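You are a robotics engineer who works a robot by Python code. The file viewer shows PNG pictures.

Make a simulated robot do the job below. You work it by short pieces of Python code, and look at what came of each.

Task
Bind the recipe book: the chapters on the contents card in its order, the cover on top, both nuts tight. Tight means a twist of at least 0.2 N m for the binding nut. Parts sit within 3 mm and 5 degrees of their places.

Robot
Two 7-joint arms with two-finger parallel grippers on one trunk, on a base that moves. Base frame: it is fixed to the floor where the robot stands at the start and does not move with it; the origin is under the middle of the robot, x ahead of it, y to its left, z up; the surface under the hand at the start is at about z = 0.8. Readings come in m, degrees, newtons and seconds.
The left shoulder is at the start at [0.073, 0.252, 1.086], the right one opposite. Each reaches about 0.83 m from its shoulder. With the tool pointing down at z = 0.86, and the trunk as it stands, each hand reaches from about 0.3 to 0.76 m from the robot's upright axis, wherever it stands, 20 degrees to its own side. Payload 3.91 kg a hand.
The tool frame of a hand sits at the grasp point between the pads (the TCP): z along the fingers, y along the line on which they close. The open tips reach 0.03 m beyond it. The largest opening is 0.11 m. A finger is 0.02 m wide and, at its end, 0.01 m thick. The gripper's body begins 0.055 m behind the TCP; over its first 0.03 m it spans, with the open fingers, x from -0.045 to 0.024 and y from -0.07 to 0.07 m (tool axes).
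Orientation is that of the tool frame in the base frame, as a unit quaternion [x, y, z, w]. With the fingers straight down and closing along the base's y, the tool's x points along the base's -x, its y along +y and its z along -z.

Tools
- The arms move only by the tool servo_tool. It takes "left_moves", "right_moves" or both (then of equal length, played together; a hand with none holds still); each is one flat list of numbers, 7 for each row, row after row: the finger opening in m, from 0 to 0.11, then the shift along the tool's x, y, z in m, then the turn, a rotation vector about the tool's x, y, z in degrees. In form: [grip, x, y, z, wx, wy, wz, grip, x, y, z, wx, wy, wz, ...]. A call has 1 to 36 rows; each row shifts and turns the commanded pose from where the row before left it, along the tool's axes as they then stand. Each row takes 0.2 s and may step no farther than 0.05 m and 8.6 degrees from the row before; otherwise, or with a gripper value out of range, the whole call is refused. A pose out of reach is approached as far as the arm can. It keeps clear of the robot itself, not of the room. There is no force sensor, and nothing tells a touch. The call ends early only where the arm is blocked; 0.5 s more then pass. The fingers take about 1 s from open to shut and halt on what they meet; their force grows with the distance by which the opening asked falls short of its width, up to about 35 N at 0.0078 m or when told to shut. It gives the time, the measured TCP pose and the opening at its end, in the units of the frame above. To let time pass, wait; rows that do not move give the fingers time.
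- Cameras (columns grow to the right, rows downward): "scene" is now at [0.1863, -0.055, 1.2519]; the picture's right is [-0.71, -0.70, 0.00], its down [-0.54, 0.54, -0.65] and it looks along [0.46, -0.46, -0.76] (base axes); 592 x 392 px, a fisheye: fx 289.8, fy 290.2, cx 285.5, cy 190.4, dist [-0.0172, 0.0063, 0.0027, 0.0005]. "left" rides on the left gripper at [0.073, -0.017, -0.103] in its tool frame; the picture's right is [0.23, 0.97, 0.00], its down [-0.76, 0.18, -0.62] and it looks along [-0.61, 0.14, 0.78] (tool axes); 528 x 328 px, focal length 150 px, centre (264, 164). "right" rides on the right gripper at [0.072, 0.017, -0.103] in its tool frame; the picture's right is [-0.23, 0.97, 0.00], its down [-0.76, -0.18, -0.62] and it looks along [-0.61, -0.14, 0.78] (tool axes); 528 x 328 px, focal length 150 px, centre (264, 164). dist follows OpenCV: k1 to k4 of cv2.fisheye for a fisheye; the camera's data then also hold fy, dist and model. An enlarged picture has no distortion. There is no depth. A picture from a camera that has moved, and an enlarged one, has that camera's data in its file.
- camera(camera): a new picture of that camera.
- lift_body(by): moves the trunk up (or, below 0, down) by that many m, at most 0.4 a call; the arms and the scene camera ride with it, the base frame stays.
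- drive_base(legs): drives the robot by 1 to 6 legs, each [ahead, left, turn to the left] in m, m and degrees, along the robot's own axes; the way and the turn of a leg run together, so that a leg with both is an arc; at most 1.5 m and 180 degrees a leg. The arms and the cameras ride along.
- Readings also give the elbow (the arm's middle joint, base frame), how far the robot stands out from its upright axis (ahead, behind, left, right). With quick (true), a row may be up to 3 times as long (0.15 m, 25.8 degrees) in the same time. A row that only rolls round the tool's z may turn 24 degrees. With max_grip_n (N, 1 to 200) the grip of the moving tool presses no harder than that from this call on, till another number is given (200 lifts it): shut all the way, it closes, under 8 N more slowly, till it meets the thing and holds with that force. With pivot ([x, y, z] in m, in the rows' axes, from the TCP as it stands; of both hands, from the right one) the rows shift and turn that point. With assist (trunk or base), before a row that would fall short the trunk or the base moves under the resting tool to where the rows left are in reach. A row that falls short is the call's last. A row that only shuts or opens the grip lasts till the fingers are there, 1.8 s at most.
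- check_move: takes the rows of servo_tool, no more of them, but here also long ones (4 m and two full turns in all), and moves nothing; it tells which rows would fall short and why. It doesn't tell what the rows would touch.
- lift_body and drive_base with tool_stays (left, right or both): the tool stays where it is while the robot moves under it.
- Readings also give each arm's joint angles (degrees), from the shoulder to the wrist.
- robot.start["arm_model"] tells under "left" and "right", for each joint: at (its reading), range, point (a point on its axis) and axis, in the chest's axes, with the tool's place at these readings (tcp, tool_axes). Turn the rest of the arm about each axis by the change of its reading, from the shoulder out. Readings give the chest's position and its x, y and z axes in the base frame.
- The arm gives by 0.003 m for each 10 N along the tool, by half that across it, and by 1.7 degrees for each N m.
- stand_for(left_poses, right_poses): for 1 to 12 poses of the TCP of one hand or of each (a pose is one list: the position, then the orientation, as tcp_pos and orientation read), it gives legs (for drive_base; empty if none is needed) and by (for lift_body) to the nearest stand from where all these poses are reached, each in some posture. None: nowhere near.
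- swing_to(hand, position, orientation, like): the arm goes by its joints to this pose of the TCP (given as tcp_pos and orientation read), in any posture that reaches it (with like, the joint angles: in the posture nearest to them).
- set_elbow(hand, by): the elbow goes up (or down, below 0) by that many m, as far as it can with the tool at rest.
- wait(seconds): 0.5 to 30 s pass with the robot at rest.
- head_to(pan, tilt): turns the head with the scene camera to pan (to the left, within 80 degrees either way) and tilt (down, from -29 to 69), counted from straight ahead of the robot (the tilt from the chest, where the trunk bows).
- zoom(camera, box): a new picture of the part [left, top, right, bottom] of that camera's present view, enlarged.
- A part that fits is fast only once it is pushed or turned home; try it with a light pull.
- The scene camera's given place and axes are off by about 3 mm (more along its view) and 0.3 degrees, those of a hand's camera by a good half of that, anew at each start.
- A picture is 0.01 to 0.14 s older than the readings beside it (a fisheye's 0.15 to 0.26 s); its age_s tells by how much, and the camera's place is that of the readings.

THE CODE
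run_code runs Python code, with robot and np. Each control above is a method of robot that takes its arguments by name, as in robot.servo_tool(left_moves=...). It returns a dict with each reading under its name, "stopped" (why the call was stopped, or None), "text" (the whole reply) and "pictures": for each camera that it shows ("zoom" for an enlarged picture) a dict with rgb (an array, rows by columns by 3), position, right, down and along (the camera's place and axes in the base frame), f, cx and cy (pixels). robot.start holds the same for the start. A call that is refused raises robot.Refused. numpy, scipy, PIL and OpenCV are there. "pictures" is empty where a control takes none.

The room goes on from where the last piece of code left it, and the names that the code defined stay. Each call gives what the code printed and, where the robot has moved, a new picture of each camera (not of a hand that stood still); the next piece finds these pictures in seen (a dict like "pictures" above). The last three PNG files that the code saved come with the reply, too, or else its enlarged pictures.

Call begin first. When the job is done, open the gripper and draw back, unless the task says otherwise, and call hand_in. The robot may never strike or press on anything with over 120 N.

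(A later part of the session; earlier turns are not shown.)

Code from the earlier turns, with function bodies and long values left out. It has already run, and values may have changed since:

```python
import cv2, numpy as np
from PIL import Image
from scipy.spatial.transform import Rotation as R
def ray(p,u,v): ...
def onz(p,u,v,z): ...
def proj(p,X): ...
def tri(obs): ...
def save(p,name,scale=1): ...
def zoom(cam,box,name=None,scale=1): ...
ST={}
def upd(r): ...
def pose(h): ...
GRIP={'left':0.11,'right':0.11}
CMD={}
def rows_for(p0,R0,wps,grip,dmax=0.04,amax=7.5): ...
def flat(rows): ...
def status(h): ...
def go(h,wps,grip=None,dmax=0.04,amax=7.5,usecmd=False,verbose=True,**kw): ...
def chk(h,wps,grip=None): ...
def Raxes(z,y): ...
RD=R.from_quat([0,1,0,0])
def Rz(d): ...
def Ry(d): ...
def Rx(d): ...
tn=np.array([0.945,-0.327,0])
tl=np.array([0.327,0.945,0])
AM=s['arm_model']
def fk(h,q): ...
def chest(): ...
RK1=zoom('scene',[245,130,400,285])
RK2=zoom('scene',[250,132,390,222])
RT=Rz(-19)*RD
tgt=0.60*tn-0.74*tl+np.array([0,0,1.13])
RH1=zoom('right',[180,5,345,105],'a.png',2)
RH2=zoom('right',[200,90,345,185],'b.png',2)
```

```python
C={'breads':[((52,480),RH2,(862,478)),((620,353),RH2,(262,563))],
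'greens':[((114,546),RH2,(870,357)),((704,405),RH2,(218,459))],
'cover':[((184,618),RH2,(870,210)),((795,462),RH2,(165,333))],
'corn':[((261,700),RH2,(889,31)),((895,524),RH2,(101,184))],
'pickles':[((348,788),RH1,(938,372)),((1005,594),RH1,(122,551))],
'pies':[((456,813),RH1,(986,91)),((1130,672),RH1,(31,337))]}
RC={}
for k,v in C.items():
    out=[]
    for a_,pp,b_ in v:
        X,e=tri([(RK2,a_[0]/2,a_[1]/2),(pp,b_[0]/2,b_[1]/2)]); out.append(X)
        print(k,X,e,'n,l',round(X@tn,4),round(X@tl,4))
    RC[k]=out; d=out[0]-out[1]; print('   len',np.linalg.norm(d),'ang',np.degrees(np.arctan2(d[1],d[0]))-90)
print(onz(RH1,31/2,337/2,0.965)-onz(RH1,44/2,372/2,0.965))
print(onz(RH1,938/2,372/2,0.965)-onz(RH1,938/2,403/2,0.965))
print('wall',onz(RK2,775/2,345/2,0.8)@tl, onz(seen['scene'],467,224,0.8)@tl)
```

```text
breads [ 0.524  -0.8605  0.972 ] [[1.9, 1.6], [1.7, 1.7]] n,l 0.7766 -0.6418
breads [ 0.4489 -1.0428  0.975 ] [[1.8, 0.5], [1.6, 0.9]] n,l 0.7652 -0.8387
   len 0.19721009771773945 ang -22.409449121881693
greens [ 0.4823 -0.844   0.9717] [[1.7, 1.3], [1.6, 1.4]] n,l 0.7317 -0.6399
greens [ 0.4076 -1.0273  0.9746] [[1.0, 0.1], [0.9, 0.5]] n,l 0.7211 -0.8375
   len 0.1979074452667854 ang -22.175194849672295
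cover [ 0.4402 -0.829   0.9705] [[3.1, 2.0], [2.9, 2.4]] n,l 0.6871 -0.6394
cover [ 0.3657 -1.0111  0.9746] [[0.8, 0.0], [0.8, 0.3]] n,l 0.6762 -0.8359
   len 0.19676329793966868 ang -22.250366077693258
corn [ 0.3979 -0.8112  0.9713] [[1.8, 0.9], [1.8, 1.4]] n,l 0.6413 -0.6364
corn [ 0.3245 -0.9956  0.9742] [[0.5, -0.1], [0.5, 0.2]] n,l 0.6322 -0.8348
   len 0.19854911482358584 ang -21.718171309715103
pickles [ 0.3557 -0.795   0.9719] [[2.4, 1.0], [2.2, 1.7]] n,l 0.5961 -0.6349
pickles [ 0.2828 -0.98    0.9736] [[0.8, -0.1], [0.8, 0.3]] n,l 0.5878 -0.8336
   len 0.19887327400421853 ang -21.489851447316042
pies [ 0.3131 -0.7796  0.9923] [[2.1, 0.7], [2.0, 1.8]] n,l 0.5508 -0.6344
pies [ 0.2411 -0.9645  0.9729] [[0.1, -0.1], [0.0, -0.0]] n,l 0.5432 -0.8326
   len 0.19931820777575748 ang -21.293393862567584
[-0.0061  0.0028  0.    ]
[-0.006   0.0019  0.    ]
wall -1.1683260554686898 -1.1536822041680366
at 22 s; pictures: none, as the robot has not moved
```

```python
from scipy.optimize import least_squares
def chest_for(x,y,hd,cl=None,pitch=30.75):
    cl=np.array([0.054,0.0,1.0965]) if cl is None else cl
    return np.array([x,y,0])+Rz(hd).apply(cl),(Rz(hd)*Ry(pitch)).as_matrix()
def rodr(a,t):
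    K=np.array([[0,-a[2],a[1]],[a[2],0,-a[0]],[-a[1],a[0],0]]); return np.eye(3)+np.sin(t)*K+(1-np.cos(t))*K@K
AMN={h:dict(ax=np.array([np.array(a)/np.linalg.norm(a) for a in AM[h]['axis']]),pt=np.array(AM[h]['point']),at=np.array(AM[h]['at']),tcp=np.array(AM[h]['tcp']),ta=np.array(AM[h]['tool_axes']).T,rng=np.array(AM[h]['range'])) for h in AM}
def fkj(h,q):
    m=AMN[h]; Rr=np.eye(3); t=np.zeros(3); pts=np.zeros((7,3)); axs=np.zeros((7,3))
    for i in range(7):
        a=m['ax'][i];p=m['pt'][i]
        pts[i]=Rr@p+t; axs[i]=Rr@a
        Ri=rodr(a,np.radians(q[i]-m['at'][i])); t=t+Rr@(p-Ri@p); Rr=Rr@Ri
    P_=Rr@m['tcp']+t
    J=np.vstack([np.cross(axs,P_-pts).T,axs.T])
    return P_,Rr@m['ta'],pts,J
def ik(h,p,Rr,ch,q0,it=60):
    c,Cm=ch; pt=Cm.T@(np.array(p)-c); Rt=Cm.T@Rr.as_matrix(); q=np.array(q0,float); rng=AMN[h]['rng']
    for k in range(it):
        P_,Rm,pts,J=fkj(h,q)
        e=np.r_[pt-P_,R.from_matrix(Rt@Rm.T).as_rotvec()]
        if np.linalg.norm(e[:3])<3e-4 and np.linalg.norm(e[3:])<3e-3: return q,c+pts@Cm.T
        W=np.diag([1,1,1,.3,.3,.3]);Jw=W@J
        dq=np.degrees(Jw.T@np.linalg.solve(Jw@Jw.T+1e-4*np.eye(6),W@e))
        dq*=min(1,20/np.abs(dq).max()); q=np.clip(q+dq,rng[:,0]+1,rng[:,1]-1)
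    return None,None
rs=np.random.RandomState(0)
def ikall(h,p,Rr,ch,n=25):
    rng=AMN[h]['rng'];out=[]
    for i in range(n):
        q,pts=ik(h,p,Rr,ch,rs.uniform(rng[:,0],rng[:,1]))
        if q is not None: out.append((min((q-rng[:,0]).min(),(rng[:,1]-q).min()),q,pts))
    out.sort(key=lambda x:-x[0]); return out
ang=-21.7
Ua=Rz(ang).apply([0,1,0]); Nr=Rz(ang).apply([1,0,0])
Prack=R.from_matrix(np.c_[Ua,[0,0,-1],-Nr])
def Gtool(phi,sg=1): return Raxes([np.sin(np.radians(phi)),np.cos(np.radians(phi)),0],[0,0,sg])
for sg in(1,-1):
  for phi in (20,40):
    print('== sg',sg,'phi',phi)
    for l_,n_ in((-0.35,0.0),(-0.5,0.05)):
        b=l_*tl+n_*tn
        for nm in('breads','pies'):
            o=ikall('right',RC[nm][1]+0.02*Ua,Prack*Gtool(phi,sg),chest_for(b[0],b[1],-19),12)
            print(nm,l_,len(o),*( (round(o[0][0]),o[0][1].round(),'elb z,l',o[0][2][3][2].round(2),(o[0][2][3]@tl).round(2)) if o else ()))
    for bx,by,hd in((0,0,0),(0,0,-19),(0.05,0.15,-19),(-0.05,-0.15,-19),(-0.114,-0.336,-19)):
        o=ikall('right',[0.50,-0.195,0.87],Rx(-12)*Gtool(phi,sg),chest_for(bx,by,hd),12)
        print('place',bx,by,hd,len(o),*( (round(o[0][0]),o[0][1].round(),'elb',o[0][2][3].round(2)) if o else ()))
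```

```text
== sg 1 phi 20
breads -0.35 0
pies -0.35 8 26 [-22. 121.  42.  74. 132. -80. -85.] elb z,l 1.18 -0.88
breads -0.5 0
pies -0.5 6 12 [ 93.  58. -41. 104. -84. 103. 136.] elb z,l 1.02 -1.02
place 0 0 0 11 16 [  43.   44.  -16.  109.  -70.   50. -156.] elb [ 0.15 -0.48  0.85]
place 0 0 -19 7 46 [ 66.  23. -36.  90. 105. -60.  22.] elb [ 0.14 -0.43  0.84]
place 0.05 0.15 -19 6 18 [ 125.   48. -129.   86.   19.   54.  140.] elb [ 0.19 -0.41  1.08]
place -0.05 -0.15 -19 7 22 [ 68.  -1. -37.  79.  84. -57.  27.] elb [ 0.15 -0.46  0.83]
place -0.114 -0.336 -19 0
== sg 1 phi 40
breads -0.35 0
pies -0.35 10 24 [-22. 123.  30.  64. -19.  82.  77.] elb z,l 1.18 -0.87
breads -0.5 0
pies -0.5 6 25 [ 84.  63. -36. 100. 111. -90. -53.] elb z,l 1.01 -1.04
place 0 0 0 7 23 [ 61.  67. -56. 121.  67.  -0.  75.] elb [ 0.16 -0.55  0.96]
place 0 0 -19 6 34 [ 96.  42. -90. 104.  11.   5. 138.] elb [ 0.15 -0.53  0.97]
place 0.05 0.15 -19 11 35 [ 105.   61. -103.  102.   15.   27.  137.] elb [ 0.11 -0.43  1.03]
place -0.05 -0.15 -19 6 30 [  66.    7.  -50.   93. -120.   31. -124.] elb [ 0.12 -0.5   0.82]
place -0.114 -0.336 -19 1 5 [ 95. -18. -90.  53.  -5.  -4. 153.] elb [ 0.18 -0.57  0.95]
== sg -1 phi 20
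breads -0.35 0
pies -0.35 6 27 [-37. 116.  68.  74. 119. -88. 100.] elb z,l 1.14 -0.89
breads -0.5 0
pies -0.5 7 32 [-34. 115.  69. 104. 116. -77. 128.] elb z,l 1.15 -1.04
place 0 0 0 7 35 [ 42.  42. -14. 109. -72.  53.  25.] elb [ 0.15 -0.47  0.85]
place 0 0 -19 5 52 [ 72.  29. -47.  90. -65.  52.  19.] elb [ 0.14 -0.46  0.87]
place 0.05 0.15 -19 8 58 [ 85.  52. -68.  86. -29.  56.  -7.] elb [ 0.13 -0.41  0.96]
place -0.05 -0.15 -19 4 35 [ 84.  12. -67.  79. -66.  35.  22.] elb [ 0.18 -0.54  0.9 ]
place -0.114 -0.336 -19 0
== sg -1 phi 40
breads -0.35 0
pies -0.35 10 25 [ 138.   65. -111.   64.  139.  -88.   89.] elb z,l 1.12 -0.89
breads -0.5 0
pies -0.5 5 35 [-26. 112.  53. 100. -42.  65. -70.] elb z,l 1.15 -1.05
place 0 0 0 8 23 [ 61.  67. -57. 121. -37.  -0.  -1.] elb [ 0.16 -0.55  0.96]
place 0 0 -19 7 40 [ 56.  23. -33. 104. -98.  42.  38.] elb [ 0.09 -0.42  0.81]
place 0.05 0.15 -19 10 42 [ 56.  48. -33. 102. -58.  40.  13.] elb [ 0.07 -0.38  0.89]
place -0.05 -0.15 -19 3 36 [  74.   13.  -61.   93.   59.  -23. -112.] elb [ 0.14 -0.53  0.85]
place -0.114 -0.336 -19 4 5 [ 96. -18. -91.  53. -14.  -5. -16.] elb [ 0.18 -0.57  0.96]
at 22 s; pictures: none, as the robot has not moved
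```

```python
p,Rr=pose('left')
r=go('left',[(p,Rr*Rz(-80)),(p,Rr*Rz(-160))])
```

```text
err mm [ 1.2 -0.9  0.5] deg [ 0.31 -0.07 -0.03]
left tcp [ 0.3322 -0.2575  1.1198] z [ 0.003  0.001 -1.   ] y [-0.633 -0.774 -0.003] w 0.11 j [158.4, 49.2, -93.9, 114.8, -57.0, 101.7, 47.7] elb [0.29, 0.0372, 1.23]
at 26 s; pictures: scene, left
```

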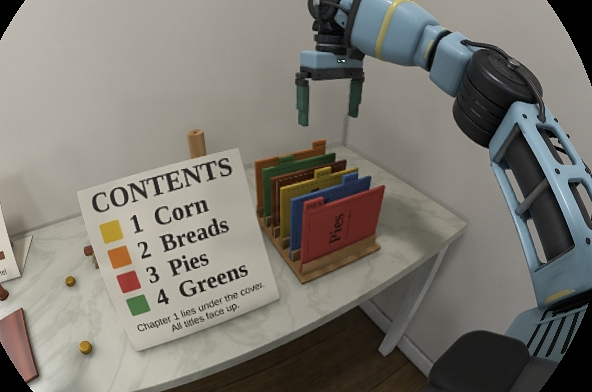

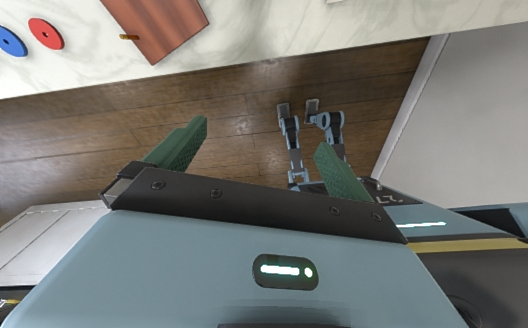

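```python
p,Rr=pose('left')
r=go('left',[(p,R.from_rotvec(np.radians(25)*tl)*Rr)])
a=robot.camera(camera='left')['pictures']['left']; save(a,'a.png',2)
r=go('left',[(p,Rr),(p,Rr*Rz(80)),(p,Rr*Rz(160))])
```

```text
err mm [ 0.1  0.2 -0.5] deg [-0.24  0.27  0.11]
left tcp [ 0.3323 -0.2573  1.1193] z [-0.401  0.135 -0.906] y [-0.601 -0.785  0.15 ] w 0.11 j [152.1, 43.4, -96.1, 100.5, -41.6, 112.9, 44.8] elb [0.3151, 0.0007, 1.2185]
err mm [ 0.3 -1.1  0. ] deg [-0.03 -0.32 -0.32]
left tcp [ 0.3325 -0.2586  1.1198] z [ 0.008  0.001 -1.   ] y [0.335 0.942 0.003] w 0.11 j [145.6, 48.5, -78.0, 114.8, -61.2, 109.5, -107.6] elb [0.3151, 0.0249, 1.1925]
at 33 s; pictures: scene, left, a.png
```

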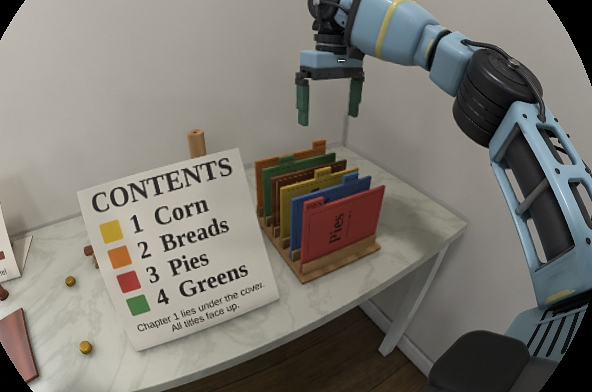

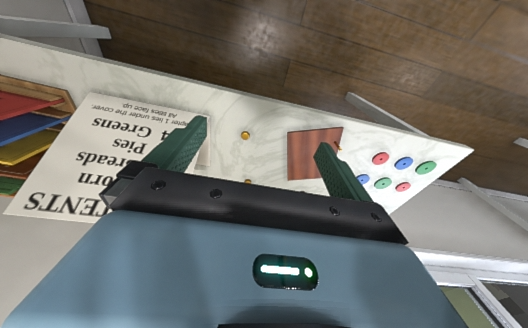

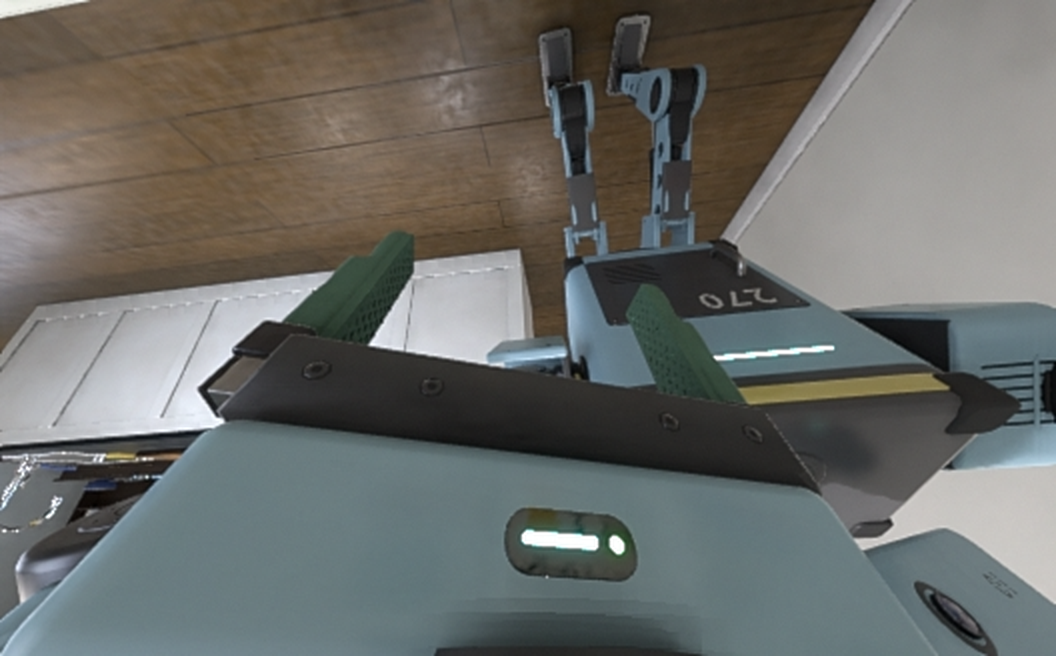

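```python
PHI=35
G=Gtool(PHI,-1)
def pickpose(nm,u=0.035,d=0.005):
    c=(RC[nm][0]+RC[nm][1])/2 if nm!='pies' else RC[nm][1]+0.0995*Ua
    c=c.copy(); c[2]=0.972
    return c+0.003*Nr+(u-0.1)*Ua-np.array([0,0,d])
def fam(h,p,Rr,ch,seeds):
    rng=AMN[h]['rng'];out=[]
    for q0 in seeds:
        q,pts=ik(h,p,Rr,ch,q0)
        if q is not None: out.append((min((q-rng[:,0]).min(),(rng[:,1]-q).min()),q,pts))
    out.sort(key=lambda x:-x[0]); return out
seeds=[[-26,112,53,100,-42,65,-70],[30,90,0,90,-50,70,-50],[80,70,-40,90,-40,70,-30],[56,48,-33,102,-58,40,13]]
for hd in(-19,0,10):
  for l_,n_ in((-0.45,0.12),(-0.55,0.12),(-0.6,0.08)):
    b=l_*tl+n_*tn; ch=chest_for(b[0],b[1],hd); print('--',hd,l_,n_,b.round(3))
    for nm in('breads','pies'):
      for dz in(0,0.2):
        o=fam('right',pickpose(nm)+[0,0,dz],Prack*G,ch,seeds)
        print('  ',nm,dz,*( (round(o[0][0]),o[0][1].round(),'elb z,l,n',o[0][2][3][2].round(2),(o[0][2][3]@tl).round(2),(o[0][2][3]@tn).round(2)) if o else ()))
```

```text
-- -19 -0.45 0.12 [-0.034 -0.464  0.   ]
   breads 0 14 [111.  39. -53.  45. -82. 101. -79.] elb z,l,n 1.06 -0.89 0.47
   breads 0.2
   pies 0 32 [ 11. 110.  14. 112. -41.  63. -74.] elb z,l,n 1.19 -1.01 0.26
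   pies 0.2 28 [ 20. 119.  28.  97. -27.  86. -66.] elb z,l,n 1.25 -0.98 0.25
-- -19 -0.55 0.12 [-0.066 -0.559  0.   ]
   breads 0 21 [108.  35. -55.  59. -81.  94. -64.] elb z,l,n 1.04 -0.97 0.47
   breads 0.2 4 [134.  23. -55.  33. -82. 111. -65.] elb z,l,n 1.18 -0.91 0.49
   pies 0 23 [-19. 110.  50. 121. -53.  57. -51.] elb z,l,n 1.16 -1.11 0.31
   pies 0.2 28 [ -3. 119.  62. 105. -35.  80. -45.] elb z,l,n 1.23 -1.08 0.31
-- -19 -0.6 0.08 [-0.121 -0.593  0.   ]
   breads 0 23 [113.  23. -58.  42. -83.  92. -69.] elb z,l,n 1.06 -0.96 0.47
   breads 0.2
   pies 0 29 [ 95.  57. -51. 115. -76.  82. -33.] elb z,l,n 1.02 -1.12 0.34
   pies 0.2 18 [ -8. 129.  63.  99. -34.  74. -45.] elb z,l,n 1.26 -1.09 0.31
-- 0 -0.45 0.12 [-0.034 -0.464  0.   ]
   breads 0 35 [ -4. 112.  16.  71. -30.  74. -90.] elb z,l,n 1.18 -0.92 0.46
   breads 0.2 16 [  2. 124.  24.  51. -26.  99. -82.] elb z,l,n 1.25 -0.88 0.47
   pies 0 21 [ 74. 126. -60. 121. -35.  61. -86.] elb z,l,n 1.22 -0.97 0.26
   pies 0.2 21 [ 82. 120. -27. 106. -31.  94. -61.] elb z,l,n 1.2 -0.98 0.27
-- 0 -0.55 0.12 [-0.066 -0.559  0.   ]
   breads 0 39 [-24. 108.  49.  83. -46.  70. -69.] elb z,l,n 1.14 -1.02 0.48
   breads 0.2 22 [-10. 119.  56.  66. -42.  93. -61.] elb z,l,n 1.21 -0.99 0.49
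   pies 0 11 [ 72. 118. -48. 133. -45.  53. -62.] elb z,l,n 1.2 -1.08 0.3
   pies 0.2 25 [ 75. 105.  -6. 117. -38.  90. -35.] elb z,l,n 1.17 -1.08 0.34
-- 0 -0.6 0.08 [-0.121 -0.593  0.   ]
   breads 0 28 [-30. 119.  52.  74. -41.  67. -70.] elb z,l,n 1.16 -1.02 0.48
   breads 0.2 18 [-17. 129.  57.  55. -38.  91. -63.] elb z,l,n 1.23 -0.98 0.48
   pies 0 15 [ 74. 100. -41. 129. -60.  60. -42.] elb z,l,n 1.13 -1.13 0.33
   pies 0.2 31 [ 43. 111.  16. 113. -36.  79. -38.] elb z,l,n 1.22 -1.1 0.33
-- 10 -0.45 0.12 [-0.034 -0.464  0.   ]
   breads 0 39 [ 49. 107. -34.  76. -35.  76. -89.] elb z,l,n 1.17 -0.92 0.46
   breads 0.2 10 [ 31. 110.  12.  58. -42. 105. -74.] elb z,l,n 1.21 -0.89 0.48
   pies 0 6 [ 81. 141. -76. 122. -31.  63. -96.] elb z,l,n 1.24 -0.93 0.26
   pies 0.2 11 [ 93. 136. -43. 107. -28.  97. -67.] elb z,l,n 1.21 -0.94 0.26
-- 10 -0.55 0.12 [-0.066 -0.559  0.   ]
   breads 0 45 [ 47. 101. -21.  90. -47.  70. -70.] elb z,l,n 1.14 -1.02 0.48
   breads 0.2 23 [ 28. 113.  16.  74. -39.  92. -62.] elb z,l,n 1.22 -0.98 0.48
   pies 0 8 [ 79. 137. -65. 136. -35.  50. -77.] elb z,l,n 1.25 -1.03 0.29
   pies 0.2 21 [ 95. 126. -32. 119. -31.  89. -45.] elb z,l,n 1.19 -1.05 0.31
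-- 10 -0.6 0.08 [-0.121 -0.593  0.   ]
   breads 0 43 [-16.  99.  46.  83. -53.  72. -64.] elb z,l,n 1.12 -1.04 0.48
   breads 0.2 26 [ 11. 121.  23.  66. -31.  87. -65.] elb z,l,n 1.25 -0.99 0.48
   pies 0 10 [ 70. 127. -53. 134. -40.  46. -64.] elb z,l,n 1.24 -1.08 0.31
   pies 0.2 27 [ 83. 116. -19. 117. -36.  84. -37.] elb z,l,n 1.19 -1.09 0.34
at 33 s; pictures: none, as the robot has not moved
```

```python
def drive_to(x,y,hd,**kw):
    x0,y0,h0=ST['robot x, y, heading']
    d=Rz(-h0).apply([x-x0,y-y0,0])
    legs=[[d[0],d[1],0]]
    if abs(hd-h0)>1.0: legs.append([0,0,hd-h0])
    r=upd(robot.drive_base(legs=[[float(v) for v in l] for l in legs],**kw))
    CMD.clear()
    print('drive',r['stopped'],ST['robot x, y, heading'],'chest',ST['chest position']); return r
RP=Prack*G
hover=0.56*tn-0.77*tl+np.array([0,0,1.14])
r=go('right',[(hover,RT*Rz(45)),(hover,Prack*Gtool(0,-1))],grip=0.03)
```

```text
err mm [-0.  -2.4  0.1] deg [ 0.22 -0.13 -0.32]
right tcp [ 0.2774 -0.9132  1.1401] z [ 0.002  0.004 -1.   ] y [ 0.927 -0.375  0.001] w 0.0299 j [-15.6, 134.2, 58.5, 66.1, -64.0, 103.3, -71.6] elb [-0.0199, -0.8672, 1.2455]
at 36 s; pictures: scene, right
```

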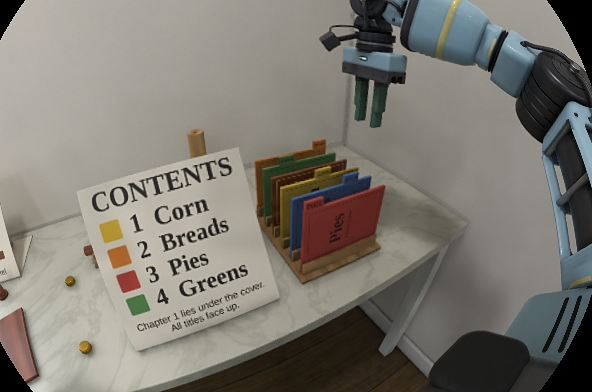

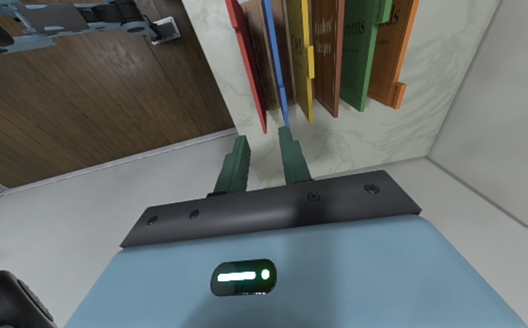

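```python
PICK=(-0.43*tl+0.10*tn)
r=drive_to(PICK[0],PICK[1],0,tool_stays='right')
status('right');status('left')
upd(robot.head_to(pan=-48,tilt=40))
```

```text
drive None [-0.0448, -0.4337, -0.3] chest [0.008, -0.4375, 1.095]
right tcp [ 0.2761 -0.913   1.1406] z [-0.001  0.004 -1.   ] y [ 0.927 -0.375 -0.002] w 0.0299 j [48.5, 105.1, 16.5, 109.8, -61.8, 115.7, -42.0] elb [0.0198, -1.0104, 1.1864]
left tcp [ 0.353  -0.2222  1.1197] z [ 0.008  0.004 -1.   ] y [0.014 1.    0.004] w 0.11 j [145.8, 48.5, -77.9, 114.8, -61.0, 109.7, -107.5] elb [0.2459, 0.0451, 1.192]
at 45 s; pictures: scene, left
```

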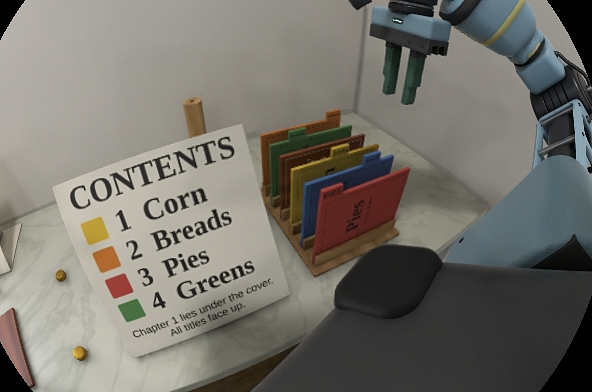

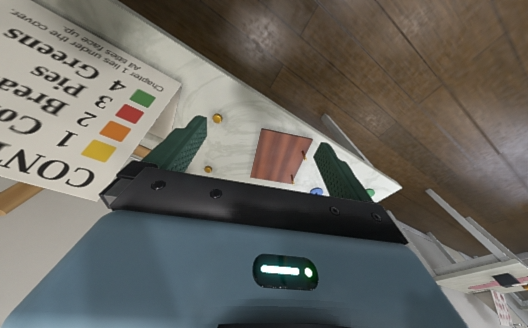

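```python
def overlay(p,pts,name,scale=2,lines=()):
    im=cv2.resize(np.asarray(p['rgb']).astype(np.uint8),None,fx=scale,fy=scale,interpolation=cv2.INTER_CUBIC)
    for X in pts:
        u,v=proj(p,X)*scale-0.5
        cv2.drawMarker(im,(int(round(u)),int(round(v))),(0,255,255),cv2.MARKER_CROSS,9,1)
    for A,B in lines:
        a_=proj(p,A)*scale-0.5;b_=proj(p,B)*scale-0.5
        cv2.line(im,tuple(int(round(x)) for x in a_),tuple(int(round(x)) for x in b_),(255,0,255),1,cv2.LINE_AA)
    Image.fromarray(im).save(name)
pg=pickpose('greens'); print(pg)
r=go('right',[(pg+[0,0,0.15],RP),(pg+[0,0,0.085],RP)])
H=zoom('right',[170,0,370,200])
overlay(H,[x for k in RC for x in RC[k]],'a.png')
```

```text
[ 0.4237 -0.9971  0.967 ]
err mm [-0.2 -2.7 -1.1] deg [-0.13  0.06 -0.09]
right tcp [ 0.4235 -0.9998  1.0509] z [ 0.212  0.531 -0.821] y [ 0.929 -0.371 -0.   ] w 0.0299 j [8.2, 107.8, 21.8, 70.0, -39.6, 88.3, -80.6] elb [0.0919, -1.005, 1.1737]
at 46 s; pictures: scene, right, a.png
```

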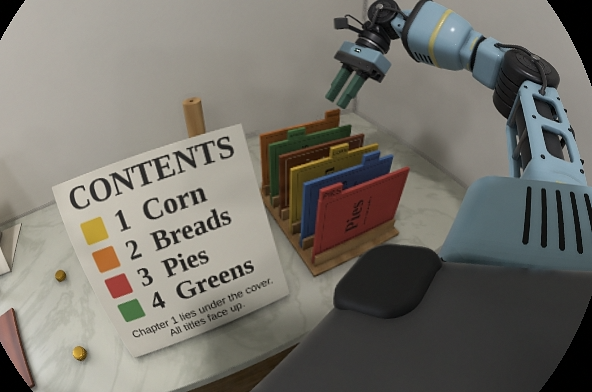

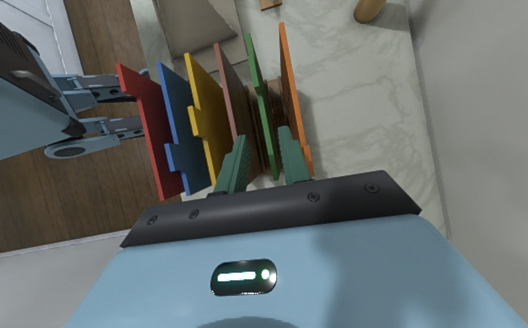

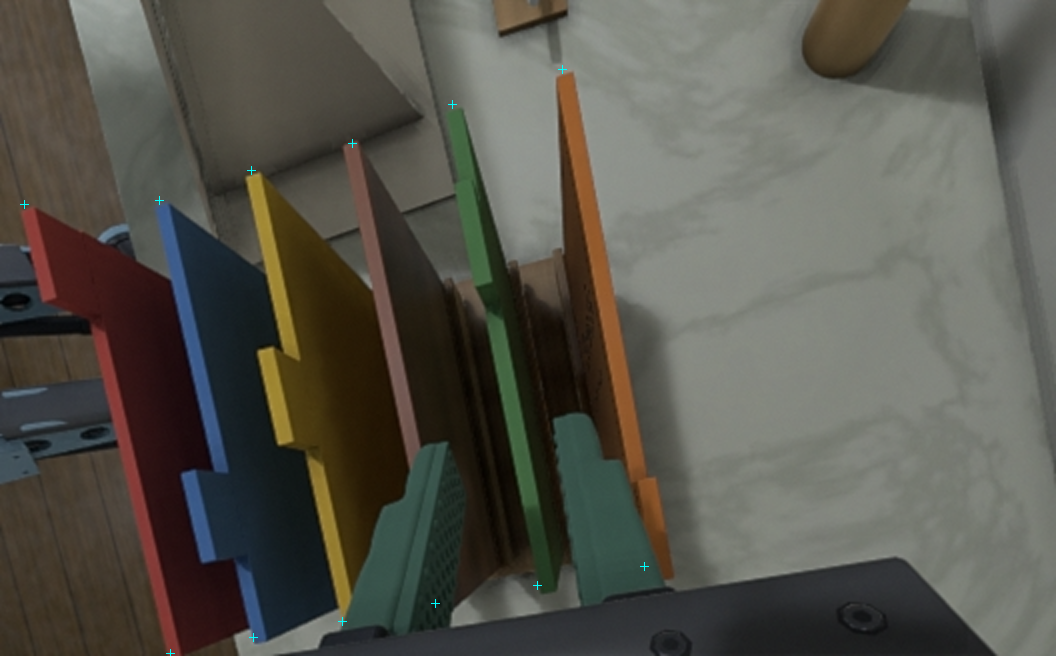

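```python
p,Rr=pose('right')
for y in(-0.015,0.015):
    for x in (0.01,-0.01): print(x,y,proj(H,p+Rr.apply([x,y,0.03]))*2)
def rk(X): return np.array([X@Ua,X@Nr,X[2]])
for uv in [(449,110),(462,107),(542,592),(557,589)]:
    print(rk(onz(H,uv[0]/2,uv[1]/2,0.972)))
print('RC',rk(RC['greens'][0]),rk(RC['greens'][1]),'pg',rk(pg),'tcp',rk(p))
print(tri([(H,449/2,110/2),(RH2,870/2,357/2)]),tri([(H,542/2,592/2),(RH2,218/2,459/2)]))
```

```text
0.01 -0.015 [455.7531 439.3501]
-0.01 -0.015 [473.7061 493.8369]
0.01 0.015 [554.5165 418.2826]
-0.01 0.015 [565.2807 475.9072]
[-0.6076  0.7583  0.972 ]
[-0.608   0.7637  0.972 ]
[-0.807   0.7594  0.972 ]
[-0.8068  0.7659  0.972 ]
RC [-0.6059  0.7601  0.9717] [-0.8038  0.7585  0.9746] pg [-0.7698  0.7623  0.967 ] tcp [-0.7724  0.7632  1.0509]
(array([ 0.4802, -0.8447,  0.9721]), [[0.1, -0.6], [-0.4, -0.3]]) (array([ 0.4078, -1.03  ,  0.9719]), [[0.2, -1.0], [-1.3, 0.0]])
at 46 s; pictures: none, as the robot has not moved
```

```python
def fromrk(u,n,z): return u*Ua+n*Nr+np.array([0,0,z])
def settle(h,p,Rr,n=2,tol=0.0004,atol=0.2,**kw):
    # small corrections so the measured pose meets the target
    for i in range(n):
        pm,Rm=pose(h)
        if np.linalg.norm(pm-p)<tol and np.degrees((Rm.inv()*Rr).magnitude())<atol: break
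        go(h,[(p,Rr)],verbose=False,**kw)
    pm,Rm=pose(h); print(h,'settled err mm',((pm-p)*1000).round(1),'deg',np.degrees((Rm*Rr.inv()).as_rotvec()).round(2),'w',ST[h+'_width'])
pg=fromrk(-0.772,0.762,0.967)
r=go('right',[(pg+[0,0,0.04],RP)],dmax=0.02)
r=go('right',[(pg,RP)],dmax=0.012)
H=zoom('right',[190,40,350,200],'a.png',1.5)
Z=zoom('scene',[290,80,400,170],'b.png',1.5)
```

```text
err mm [0.8 1.4 1. ] deg [ 0.04 -0.   -0.02]
right tcp [ 0.4234 -0.9976  1.008 ] z [ 0.212  0.533 -0.819] y [ 0.929 -0.37  -0.   ] w 0.0299 j [6.2, 104.8, 20.4, 73.1, -41.2, 83.7, -82.2] elb [0.0886, -1.0083, 1.1599]
err mm [-2.7  0.   0.7] deg [ 0.34 -0.24  0.02]
right tcp [ 0.4199 -0.999   0.9677] z [ 0.215  0.538 -0.815] y [ 0.929 -0.369  0.002] w 0.0299 j [3.5, 102.4, 19.3, 75.1, -41.9, 79.3, -84.4] elb [0.0846, -1.011, 1.1456]
at 49 s; pictures: scene, right, a.png, b.png
```

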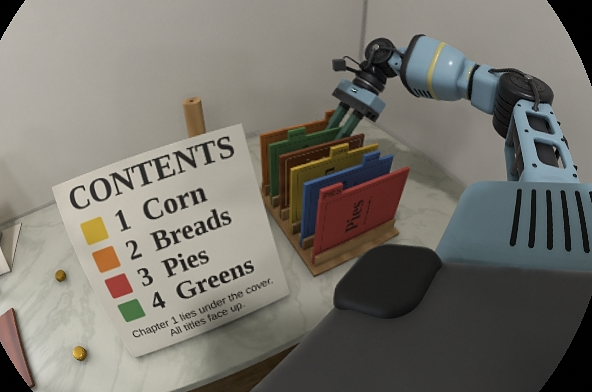

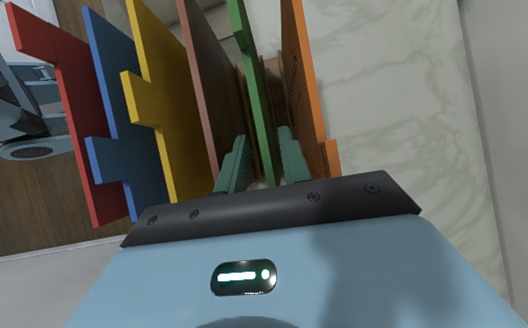

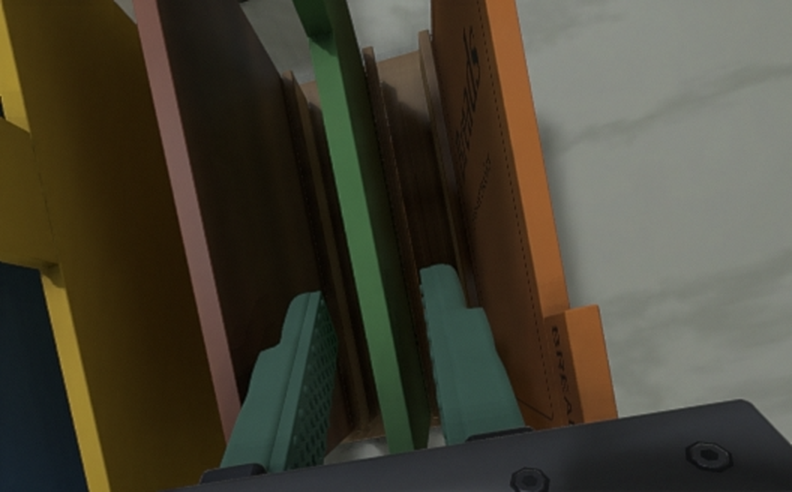

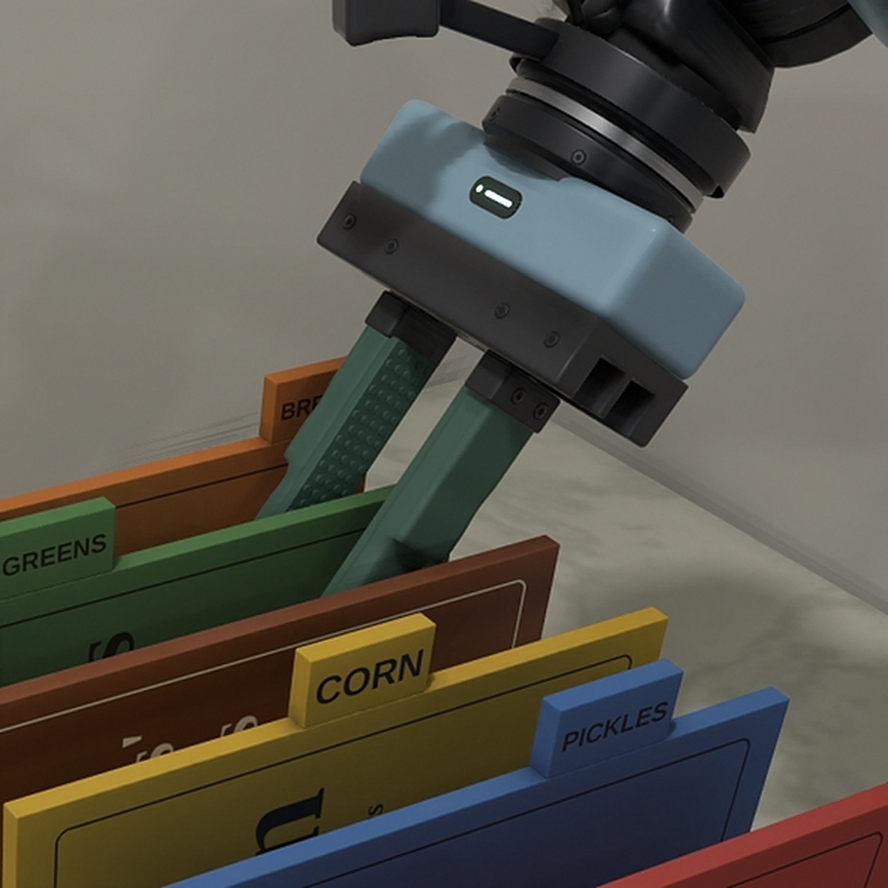

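```python
for i in range(2):
    upd(robot.wait(seconds=0.7)); print((pose('right')[0]-pg)*1000, ST['chest position'], ST['robot x, y, heading'])
settle('right',pg,RP,n=1)
upd(robot.wait(seconds=0.7)); print((pose('right')[0]-pg)*1000, ST['chest position'], ST['robot x, y, heading'])
```

```text
[-2.5545  0.0374  1.    ] [0.0079, -0.4375, 1.0949] [-0.0448, -0.4337, -0.3]
[-2.5545  0.0374  1.    ] [0.0079, -0.4375, 1.0949] [-0.0448, -0.4337, -0.3]
right settled err mm [ 2.8  1.1 -2.1] deg [-0.13  0.06 -0.09] w 0.0299
[ 2.8455  1.2374 -2.1   ] [0.0079, -0.4375, 1.0949] [-0.0448, -0.4337, -0.3]
at 51 s; pictures: scene, right
```

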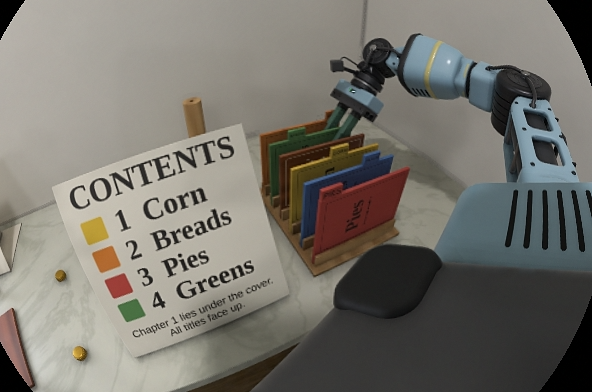

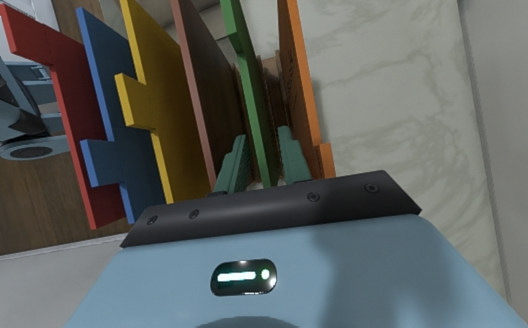

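```python
H2=zoom('right',[190,40,350,200],'a.png',1.5)
def gcenter(p,row):
    im=p['rgb'][row-2:row+3].astype(float).mean(0)
    m=(im[:,1]>95)&(im[:,1]-im[:,0]>25)&(im[:,1]-im[:,2]>15)
    idx=np.where(m)[0]; return idx.min(),idx.max()+1
for pp in(H,H2):
    print(pp['position'],[gcenter(pp,r_) for r_ in (80,120,160)])
    for r_ in (80,160):
        a_,b_=gcenter(pp,r_); print(rk(onz(pp,(a_+b_)/2,r_+.5,0.972)), np.linalg.norm(onz(pp,a_,r_+.5,0.972)-onz(pp,b_,r_+.5,0.972)))
```

```text
[ 0.4356 -1.0026  1.0941] [(np.int64(216), np.int64(233)), (np.int64(224), np.int64(240)), (np.int64(232), np.int64(248))]
[-0.7072  0.7603  0.972 ] 0.006772510946203551
[-0.7386  0.7606  0.972 ] 0.006395062045377696
[ 0.4418 -1.0028  1.0924] [(np.int64(206), np.int64(222)), (np.int64(214), np.int64(229)), (np.int64(222), np.int64(237))]
[-0.7063  0.762   0.972 ] 0.0063177664647954745
[-0.7372  0.7621  0.972 ] 0.005956911103733544
at 51 s; pictures: a.png
```

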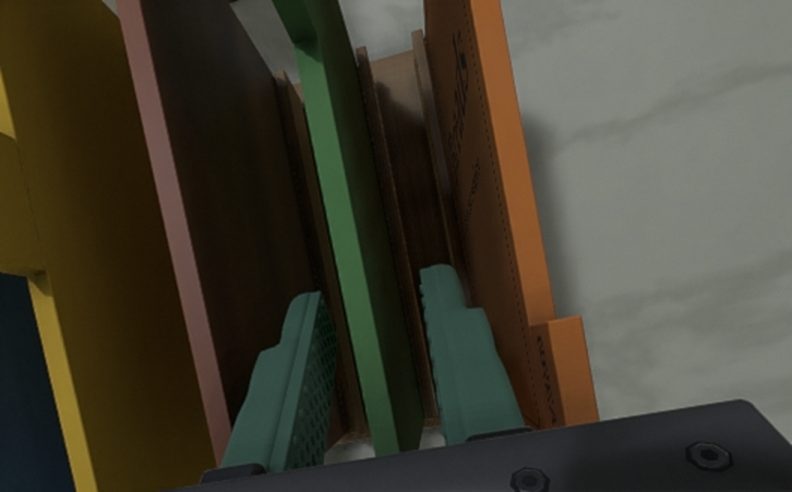

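```python
def rel(h,d=(0,0,0),w=(0,0,0),n=1,grip=None,world=True,**kw):
    # relative move: d, w in base axes (world) or tool axes
    p,Rr=pose(h); g=GRIP[h] if grip is None else grip
    d=np.array(d,float); w=np.radians(np.array(w,float))
    if not world: d=Rr.apply(d); w=Rr.apply(w)
    rows=[];Rc=Rr
    for i in range(n):
        rows.append([g,*Rc.inv().apply(d/n),*np.degrees(Rc.inv().apply(w/n))]); Rc=R.from_rotvec(w/n)*Rc
    r=upd(robot.servo_tool(**{h+'_moves':flat(rows)},**kw)); GRIP[h]=g
    p2,R2=pose(h)
    print(h,'moved mm',((p2-p)*1000).round(1),'deg',np.degrees((R2*Rr.inv()).as_rotvec()).round(2),'at',p2,'w',ST[h+'_width'],'stop',r['stopped'])
    return r
rel('right',-0.0018*Nr)
rel('right',grip=0.012)
rel('right',grip=0.0,n=2)
H3=zoom('right',[190,40,350,200],'a.png',1.5)
```

```text
right moved mm [-2.3 -1.   1.6] deg [0. 0. 0.] at [ 0.4231 -0.9988  0.9665] w 0.0299 stop None
right moved mm [ 0.   0.  -0.1] deg [0. 0. 0.] at [ 0.4231 -0.9988  0.9664] w 0.012 stop None
right moved mm [0. 0. 0.] deg [0. 0. 0.] at [ 0.4231 -0.9988  0.9664] w 0.0066 stop None
at 53 s; pictures: scene, right, a.png
```

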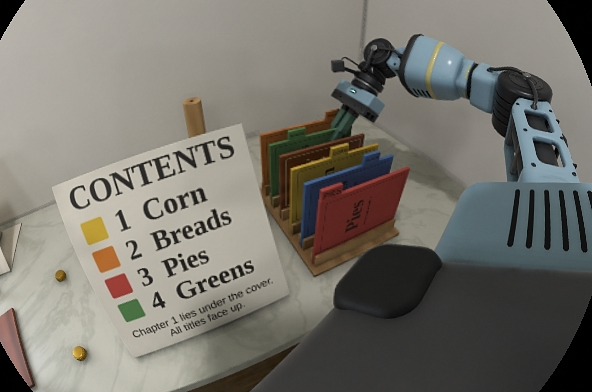

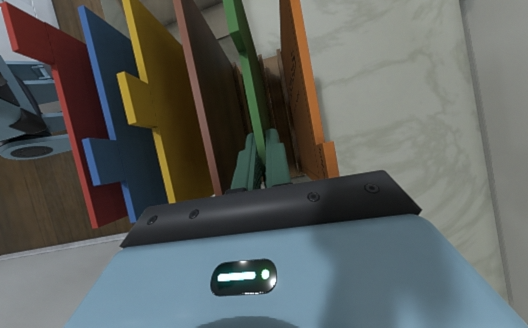

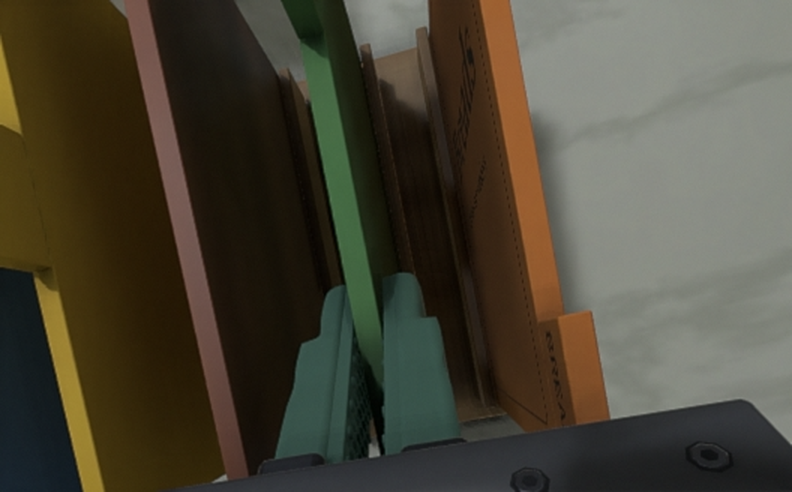

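```python
rel('right',[0,0,0.05],n=8)
Z=zoom('scene',[240,70,420,250],'b.png',1.5)
```

```text
right moved mm [ 0.4  0.4 48.9] deg [-0.06  0.09  0.02] at [ 0.4235 -0.9984  1.0153] w 0.0066 stop None
at 55 s; pictures: scene, right, b.png
```

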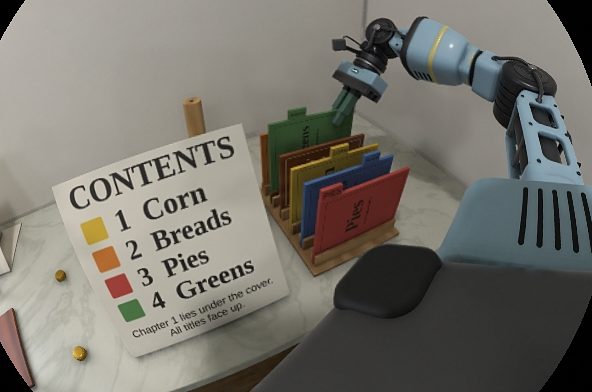

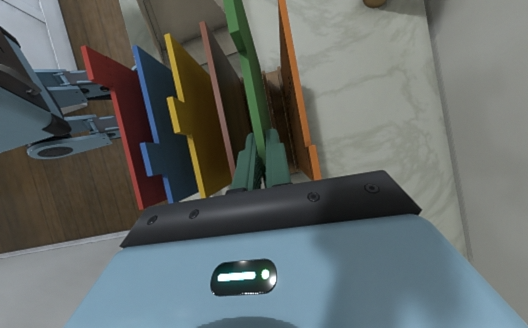

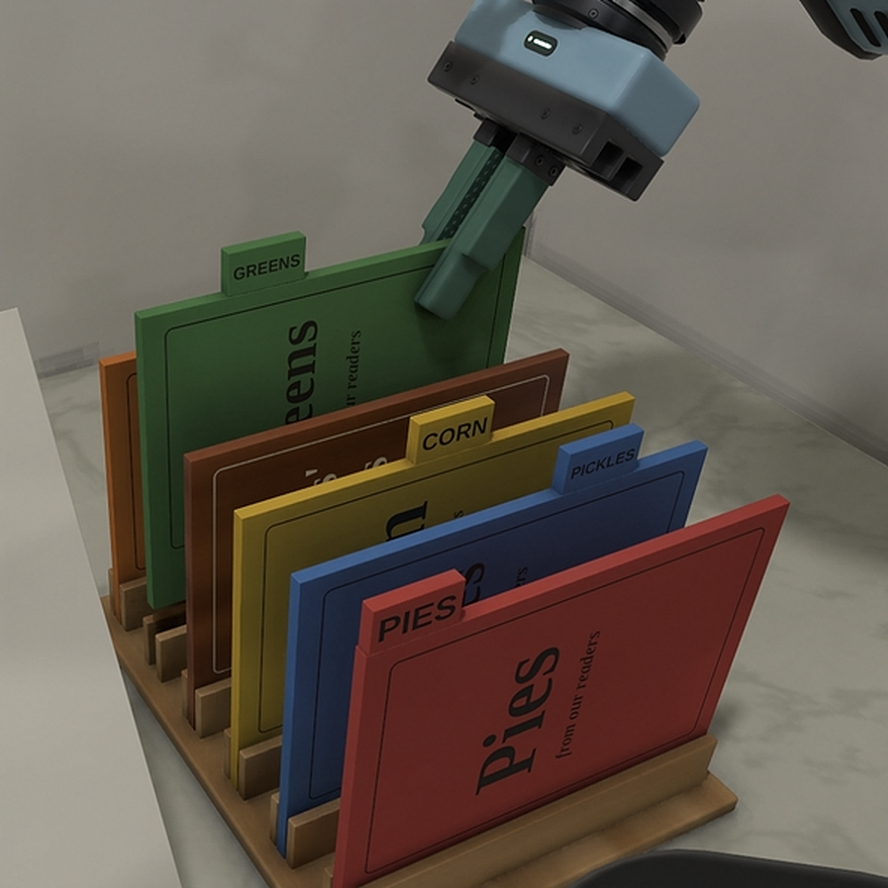

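```python
rel('right',[0,0,0.165],n=10)
upd(robot.head_to(pan=-52,tilt=22))
p,Rr=pose('right'); sc=robot.camera(camera='scene')['pictures']['scene']
u,v=proj(sc,p+0.065*Ua-[0,0,0.075])
ZG=zoom('scene',[u-65,v-65,u+65,v+65],'b.png',2)
status('right')
```

```text
right moved mm [  0.8   1.  163.9] deg [-0.17  0.06 -0.07] at [ 0.4243 -0.9974  1.1792] w 0.0066 stop None
right tcp [ 0.4243 -0.9979  1.1787] z [ 0.209  0.529 -0.823] y [ 0.929 -0.369 -0.002] w 0.0066 j [7.2, 120.7, 26.2, 53.3, -31.0, 102.4, -80.0] elb [0.1196, -0.9676, 1.2402]
at 59 s; pictures: scene, right, b.png
```

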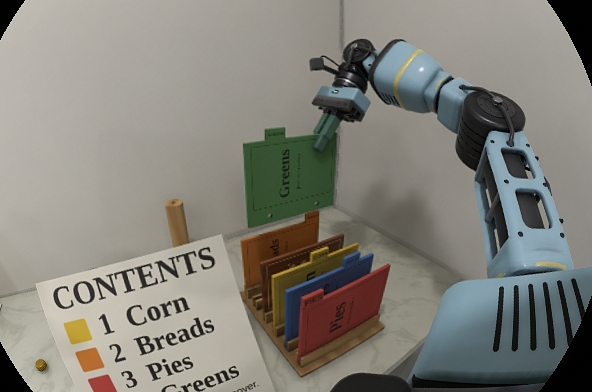

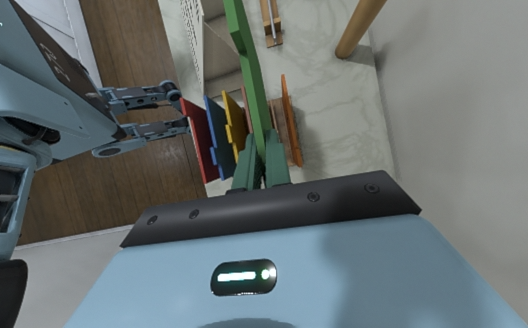

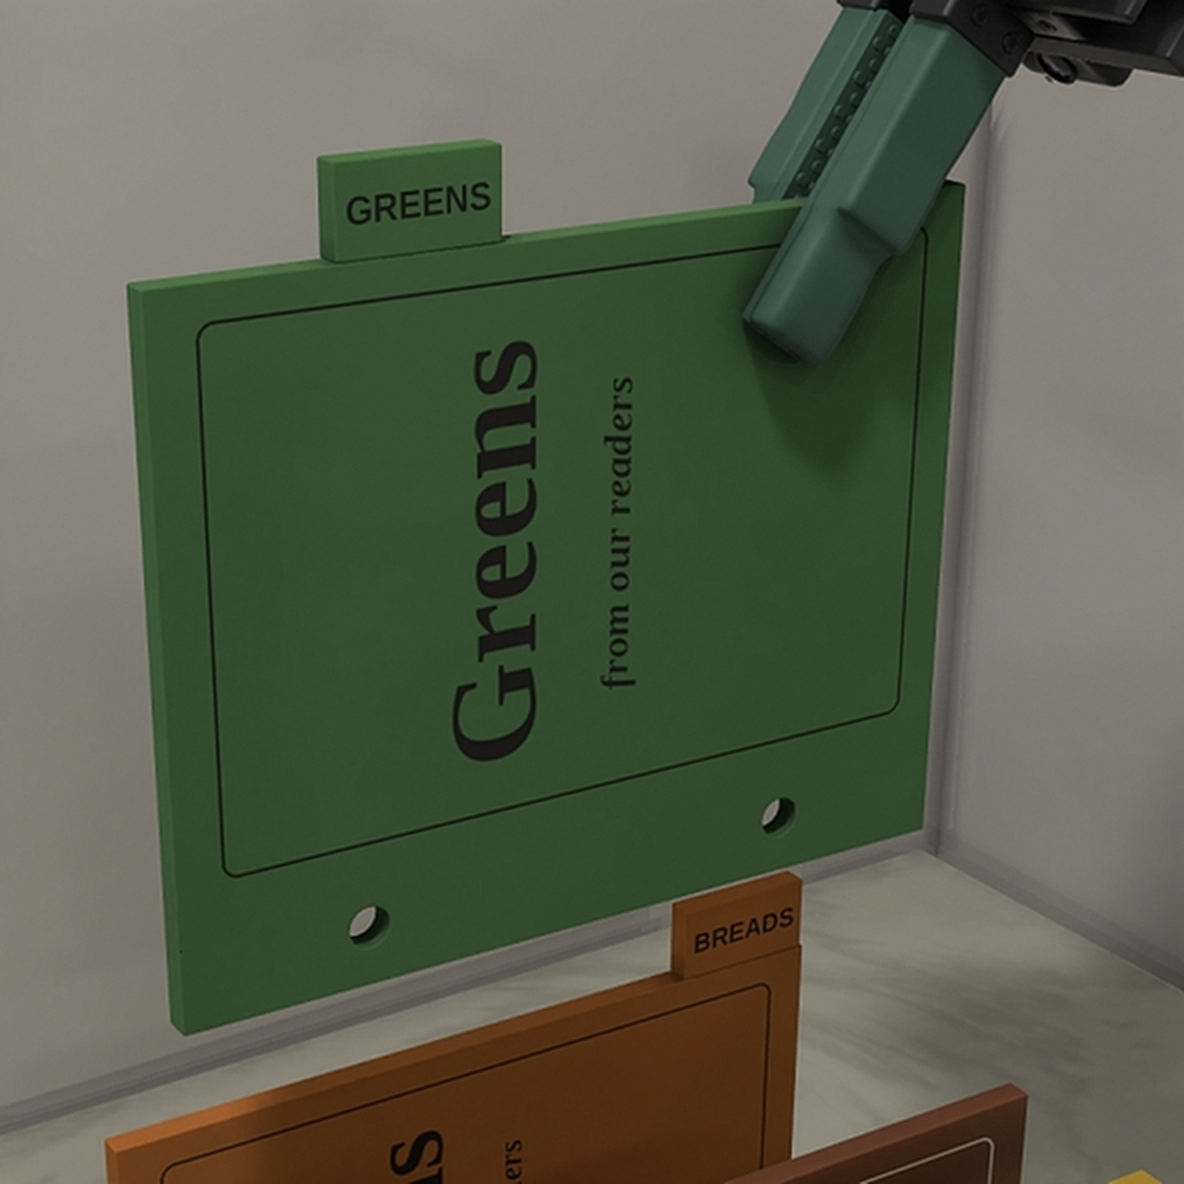

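```python
def onplane(p,u,v,X0,n):
    d=ray(p,u,v);o=np.array(p['position']); return o+d*((X0-o)@n)/(d@n)
p,Rr=pose('right'); Rpage=Rr*G.inv(); Nn=Rpage.as_matrix()[:,2]
for nm,uv in dict(TL=(142,295),TR=(966,185),BL=(187,1036),BR=(923,827),h1=(369,924),h2=(779,815),h1l=(348,928),h1r=(390,919),h1t=(372,904),h1b=(367,944)).items():
    X=onplane(ZG,uv[0]/2,uv[1]/2,p+0.0033*Nn,Nn); print(nm,(Rpage.inv().apply(X-p)*1000).round(1))
card=[np.array(x) for x in([0.405,-0.423,0.8],[0.541,-0.464,1.072],[0.445,-0.744,1.072],[0.308,-0.718,0.8])]
cardpts=np.array([(1-a)*((1-b)*card[0]+b*card[1])+a*((1-b)*card[3]+b*card[2]) for a in np.linspace(0,1,16) for b in np.linspace(0,1,16)])
def segd(A,B,Pn):
    d=B-A;t=np.clip((Pn-A)@d/(d@d),0,1); return np.linalg.norm(Pn-A-t[:,None]*d,axis=1).min()
for bx,by,hd in((0,0,0),(0.03,0.06,0),(0.07,0.12,0),(0.07,0.05,0),(0.1,0.1,-19),(0.05,0.05,-19)):
    ch=chest_for(bx,by,hd); print('--',bx,by,hd,'n',round(np.array([bx,by,0])@tn,3))
    tp=np.array([0.513,-0.195,0.875])
    for m,q,pts in fam('right',tp,Rx(-11)*G,ch,seeds):
        print('   ',round(m),q.round(),'elb',pts[3].round(2),'forearm-card',round(segd(pts[3],pts[5],cardpts),3))
```

```text
TL [166.7  -7.2   3.3]
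TR [-33.6  -7.8   3.3]
BL [166.7 152.    3.3]
BR [-32.8 151.5   3.3]
h1 [122.7 137.2   3.3]
h2 [ 12.2 137.5   3.3]
h1l [127.8 136.8   3.3]
h1r [117.5 137.3   3.3]
h1t [121.8 132.5   3.3]
h1b [123.3 141.9   3.3]
-- 0 0 0 n 0.0
    28 [ 49.  59. -36. 116. -67.  17.  28.] elb [ 0.15 -0.53  0.92] forearm-card 0.097
    28 [ 51.  60. -39. 116. -65.  16.  25.] elb [ 0.16 -0.53  0.92] forearm-card 0.097
    28 [ 64.  65. -55. 116. -35.   9.   0.] elb [ 0.17 -0.54  0.96] forearm-card 0.097
    1 [-65. 113.  63. 116.  71.  19. -95.] elb [ 0.22 -0.55  1.06] forearm-card 0.098
-- 0.03 0.06 0 n 0.009
    27 [ 47.  74. -41. 117. -12.  17. -23.] elb [ 0.15 -0.51  0.99] forearm-card 0.099
    27 [ 33.  67. -21. 117. -42.  22.   3.] elb [ 0.13 -0.49  0.95] forearm-card 0.099
    27 [ 30.  63. -16. 117. -50.  24.  10.] elb [ 0.13 -0.49  0.93] forearm-card 0.099
    1 [-65. 102.  62. 117.  44.  22. -72.] elb [ 0.2  -0.51  1.06] forearm-card 0.099
-- 0.07 0.12 0 n 0.027
    27 [ 41.  89. -45. 117.  22.  29. -54.] elb [ 0.17 -0.46  1.06] forearm-card 0.099
    27 [  5.  68.   6. 117. -32.  31.  -7.] elb [ 0.12 -0.44  0.96] forearm-card 0.099
    27 [  6.  66.   7. 117. -34.  32.  -5.] elb [ 0.11 -0.44  0.96] forearm-card 0.099
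    18 [-48.  91.  44. 117.  25.  30. -57.] elb [ 0.17 -0.46  1.07] forearm-card 0.099
-- 0.07 0.05 0 n 0.05
    19 [ 19.  66. -10. 125. -48.  20.   7.] elb [ 0.14 -0.5   0.94] forearm-card 0.099
    19 [ 25.  74. -21. 125. -19.  15. -19.] elb [ 0.16 -0.52  0.98] forearm-card 0.099
    19 [ 36.  79. -35. 125.   7.  14. -43.] elb [ 0.17 -0.53  1.01] forearm-card 0.099
    1 [-65.  98.  59. 125.  51.  21. -82.] elb [ 0.21 -0.53  1.06] forearm-card 0.099
-- 0.1 0.1 -19 n 0.062
    33 [ 50.  48. -31. 111. -64.  41.  19.] elb [ 0.11 -0.42  0.87] forearm-card 0.099
    33 [ 67.  59. -56. 111. -40.  28.   2.] elb [ 0.12 -0.46  0.94] forearm-card 0.099
    33 [ 53.  51. -36. 111. -60.  38.  17.] elb [ 0.11 -0.43  0.89] forearm-card 0.099
    1 [-65. 120.  64. 111.  28.  25. -56.] elb [ 0.17 -0.48  1.05] forearm-card 0.099
-- 0.05 0.05 -19 n 0.031
    38 [ 57.  37. -36. 106. -77.  41.  28.] elb [ 0.11 -0.43  0.85] forearm-card 0.099
    38 [ 75.  48. -63. 106. -51.  24.  13.] elb [ 0.13 -0.49  0.92] forearm-card 0.099
    38 [ 63.  42. -45. 106. -69.  34.  24.] elb [ 0.12 -0.46  0.88] forearm-card 0.099
at 59 s; pictures: none, as the robot has not moved
```

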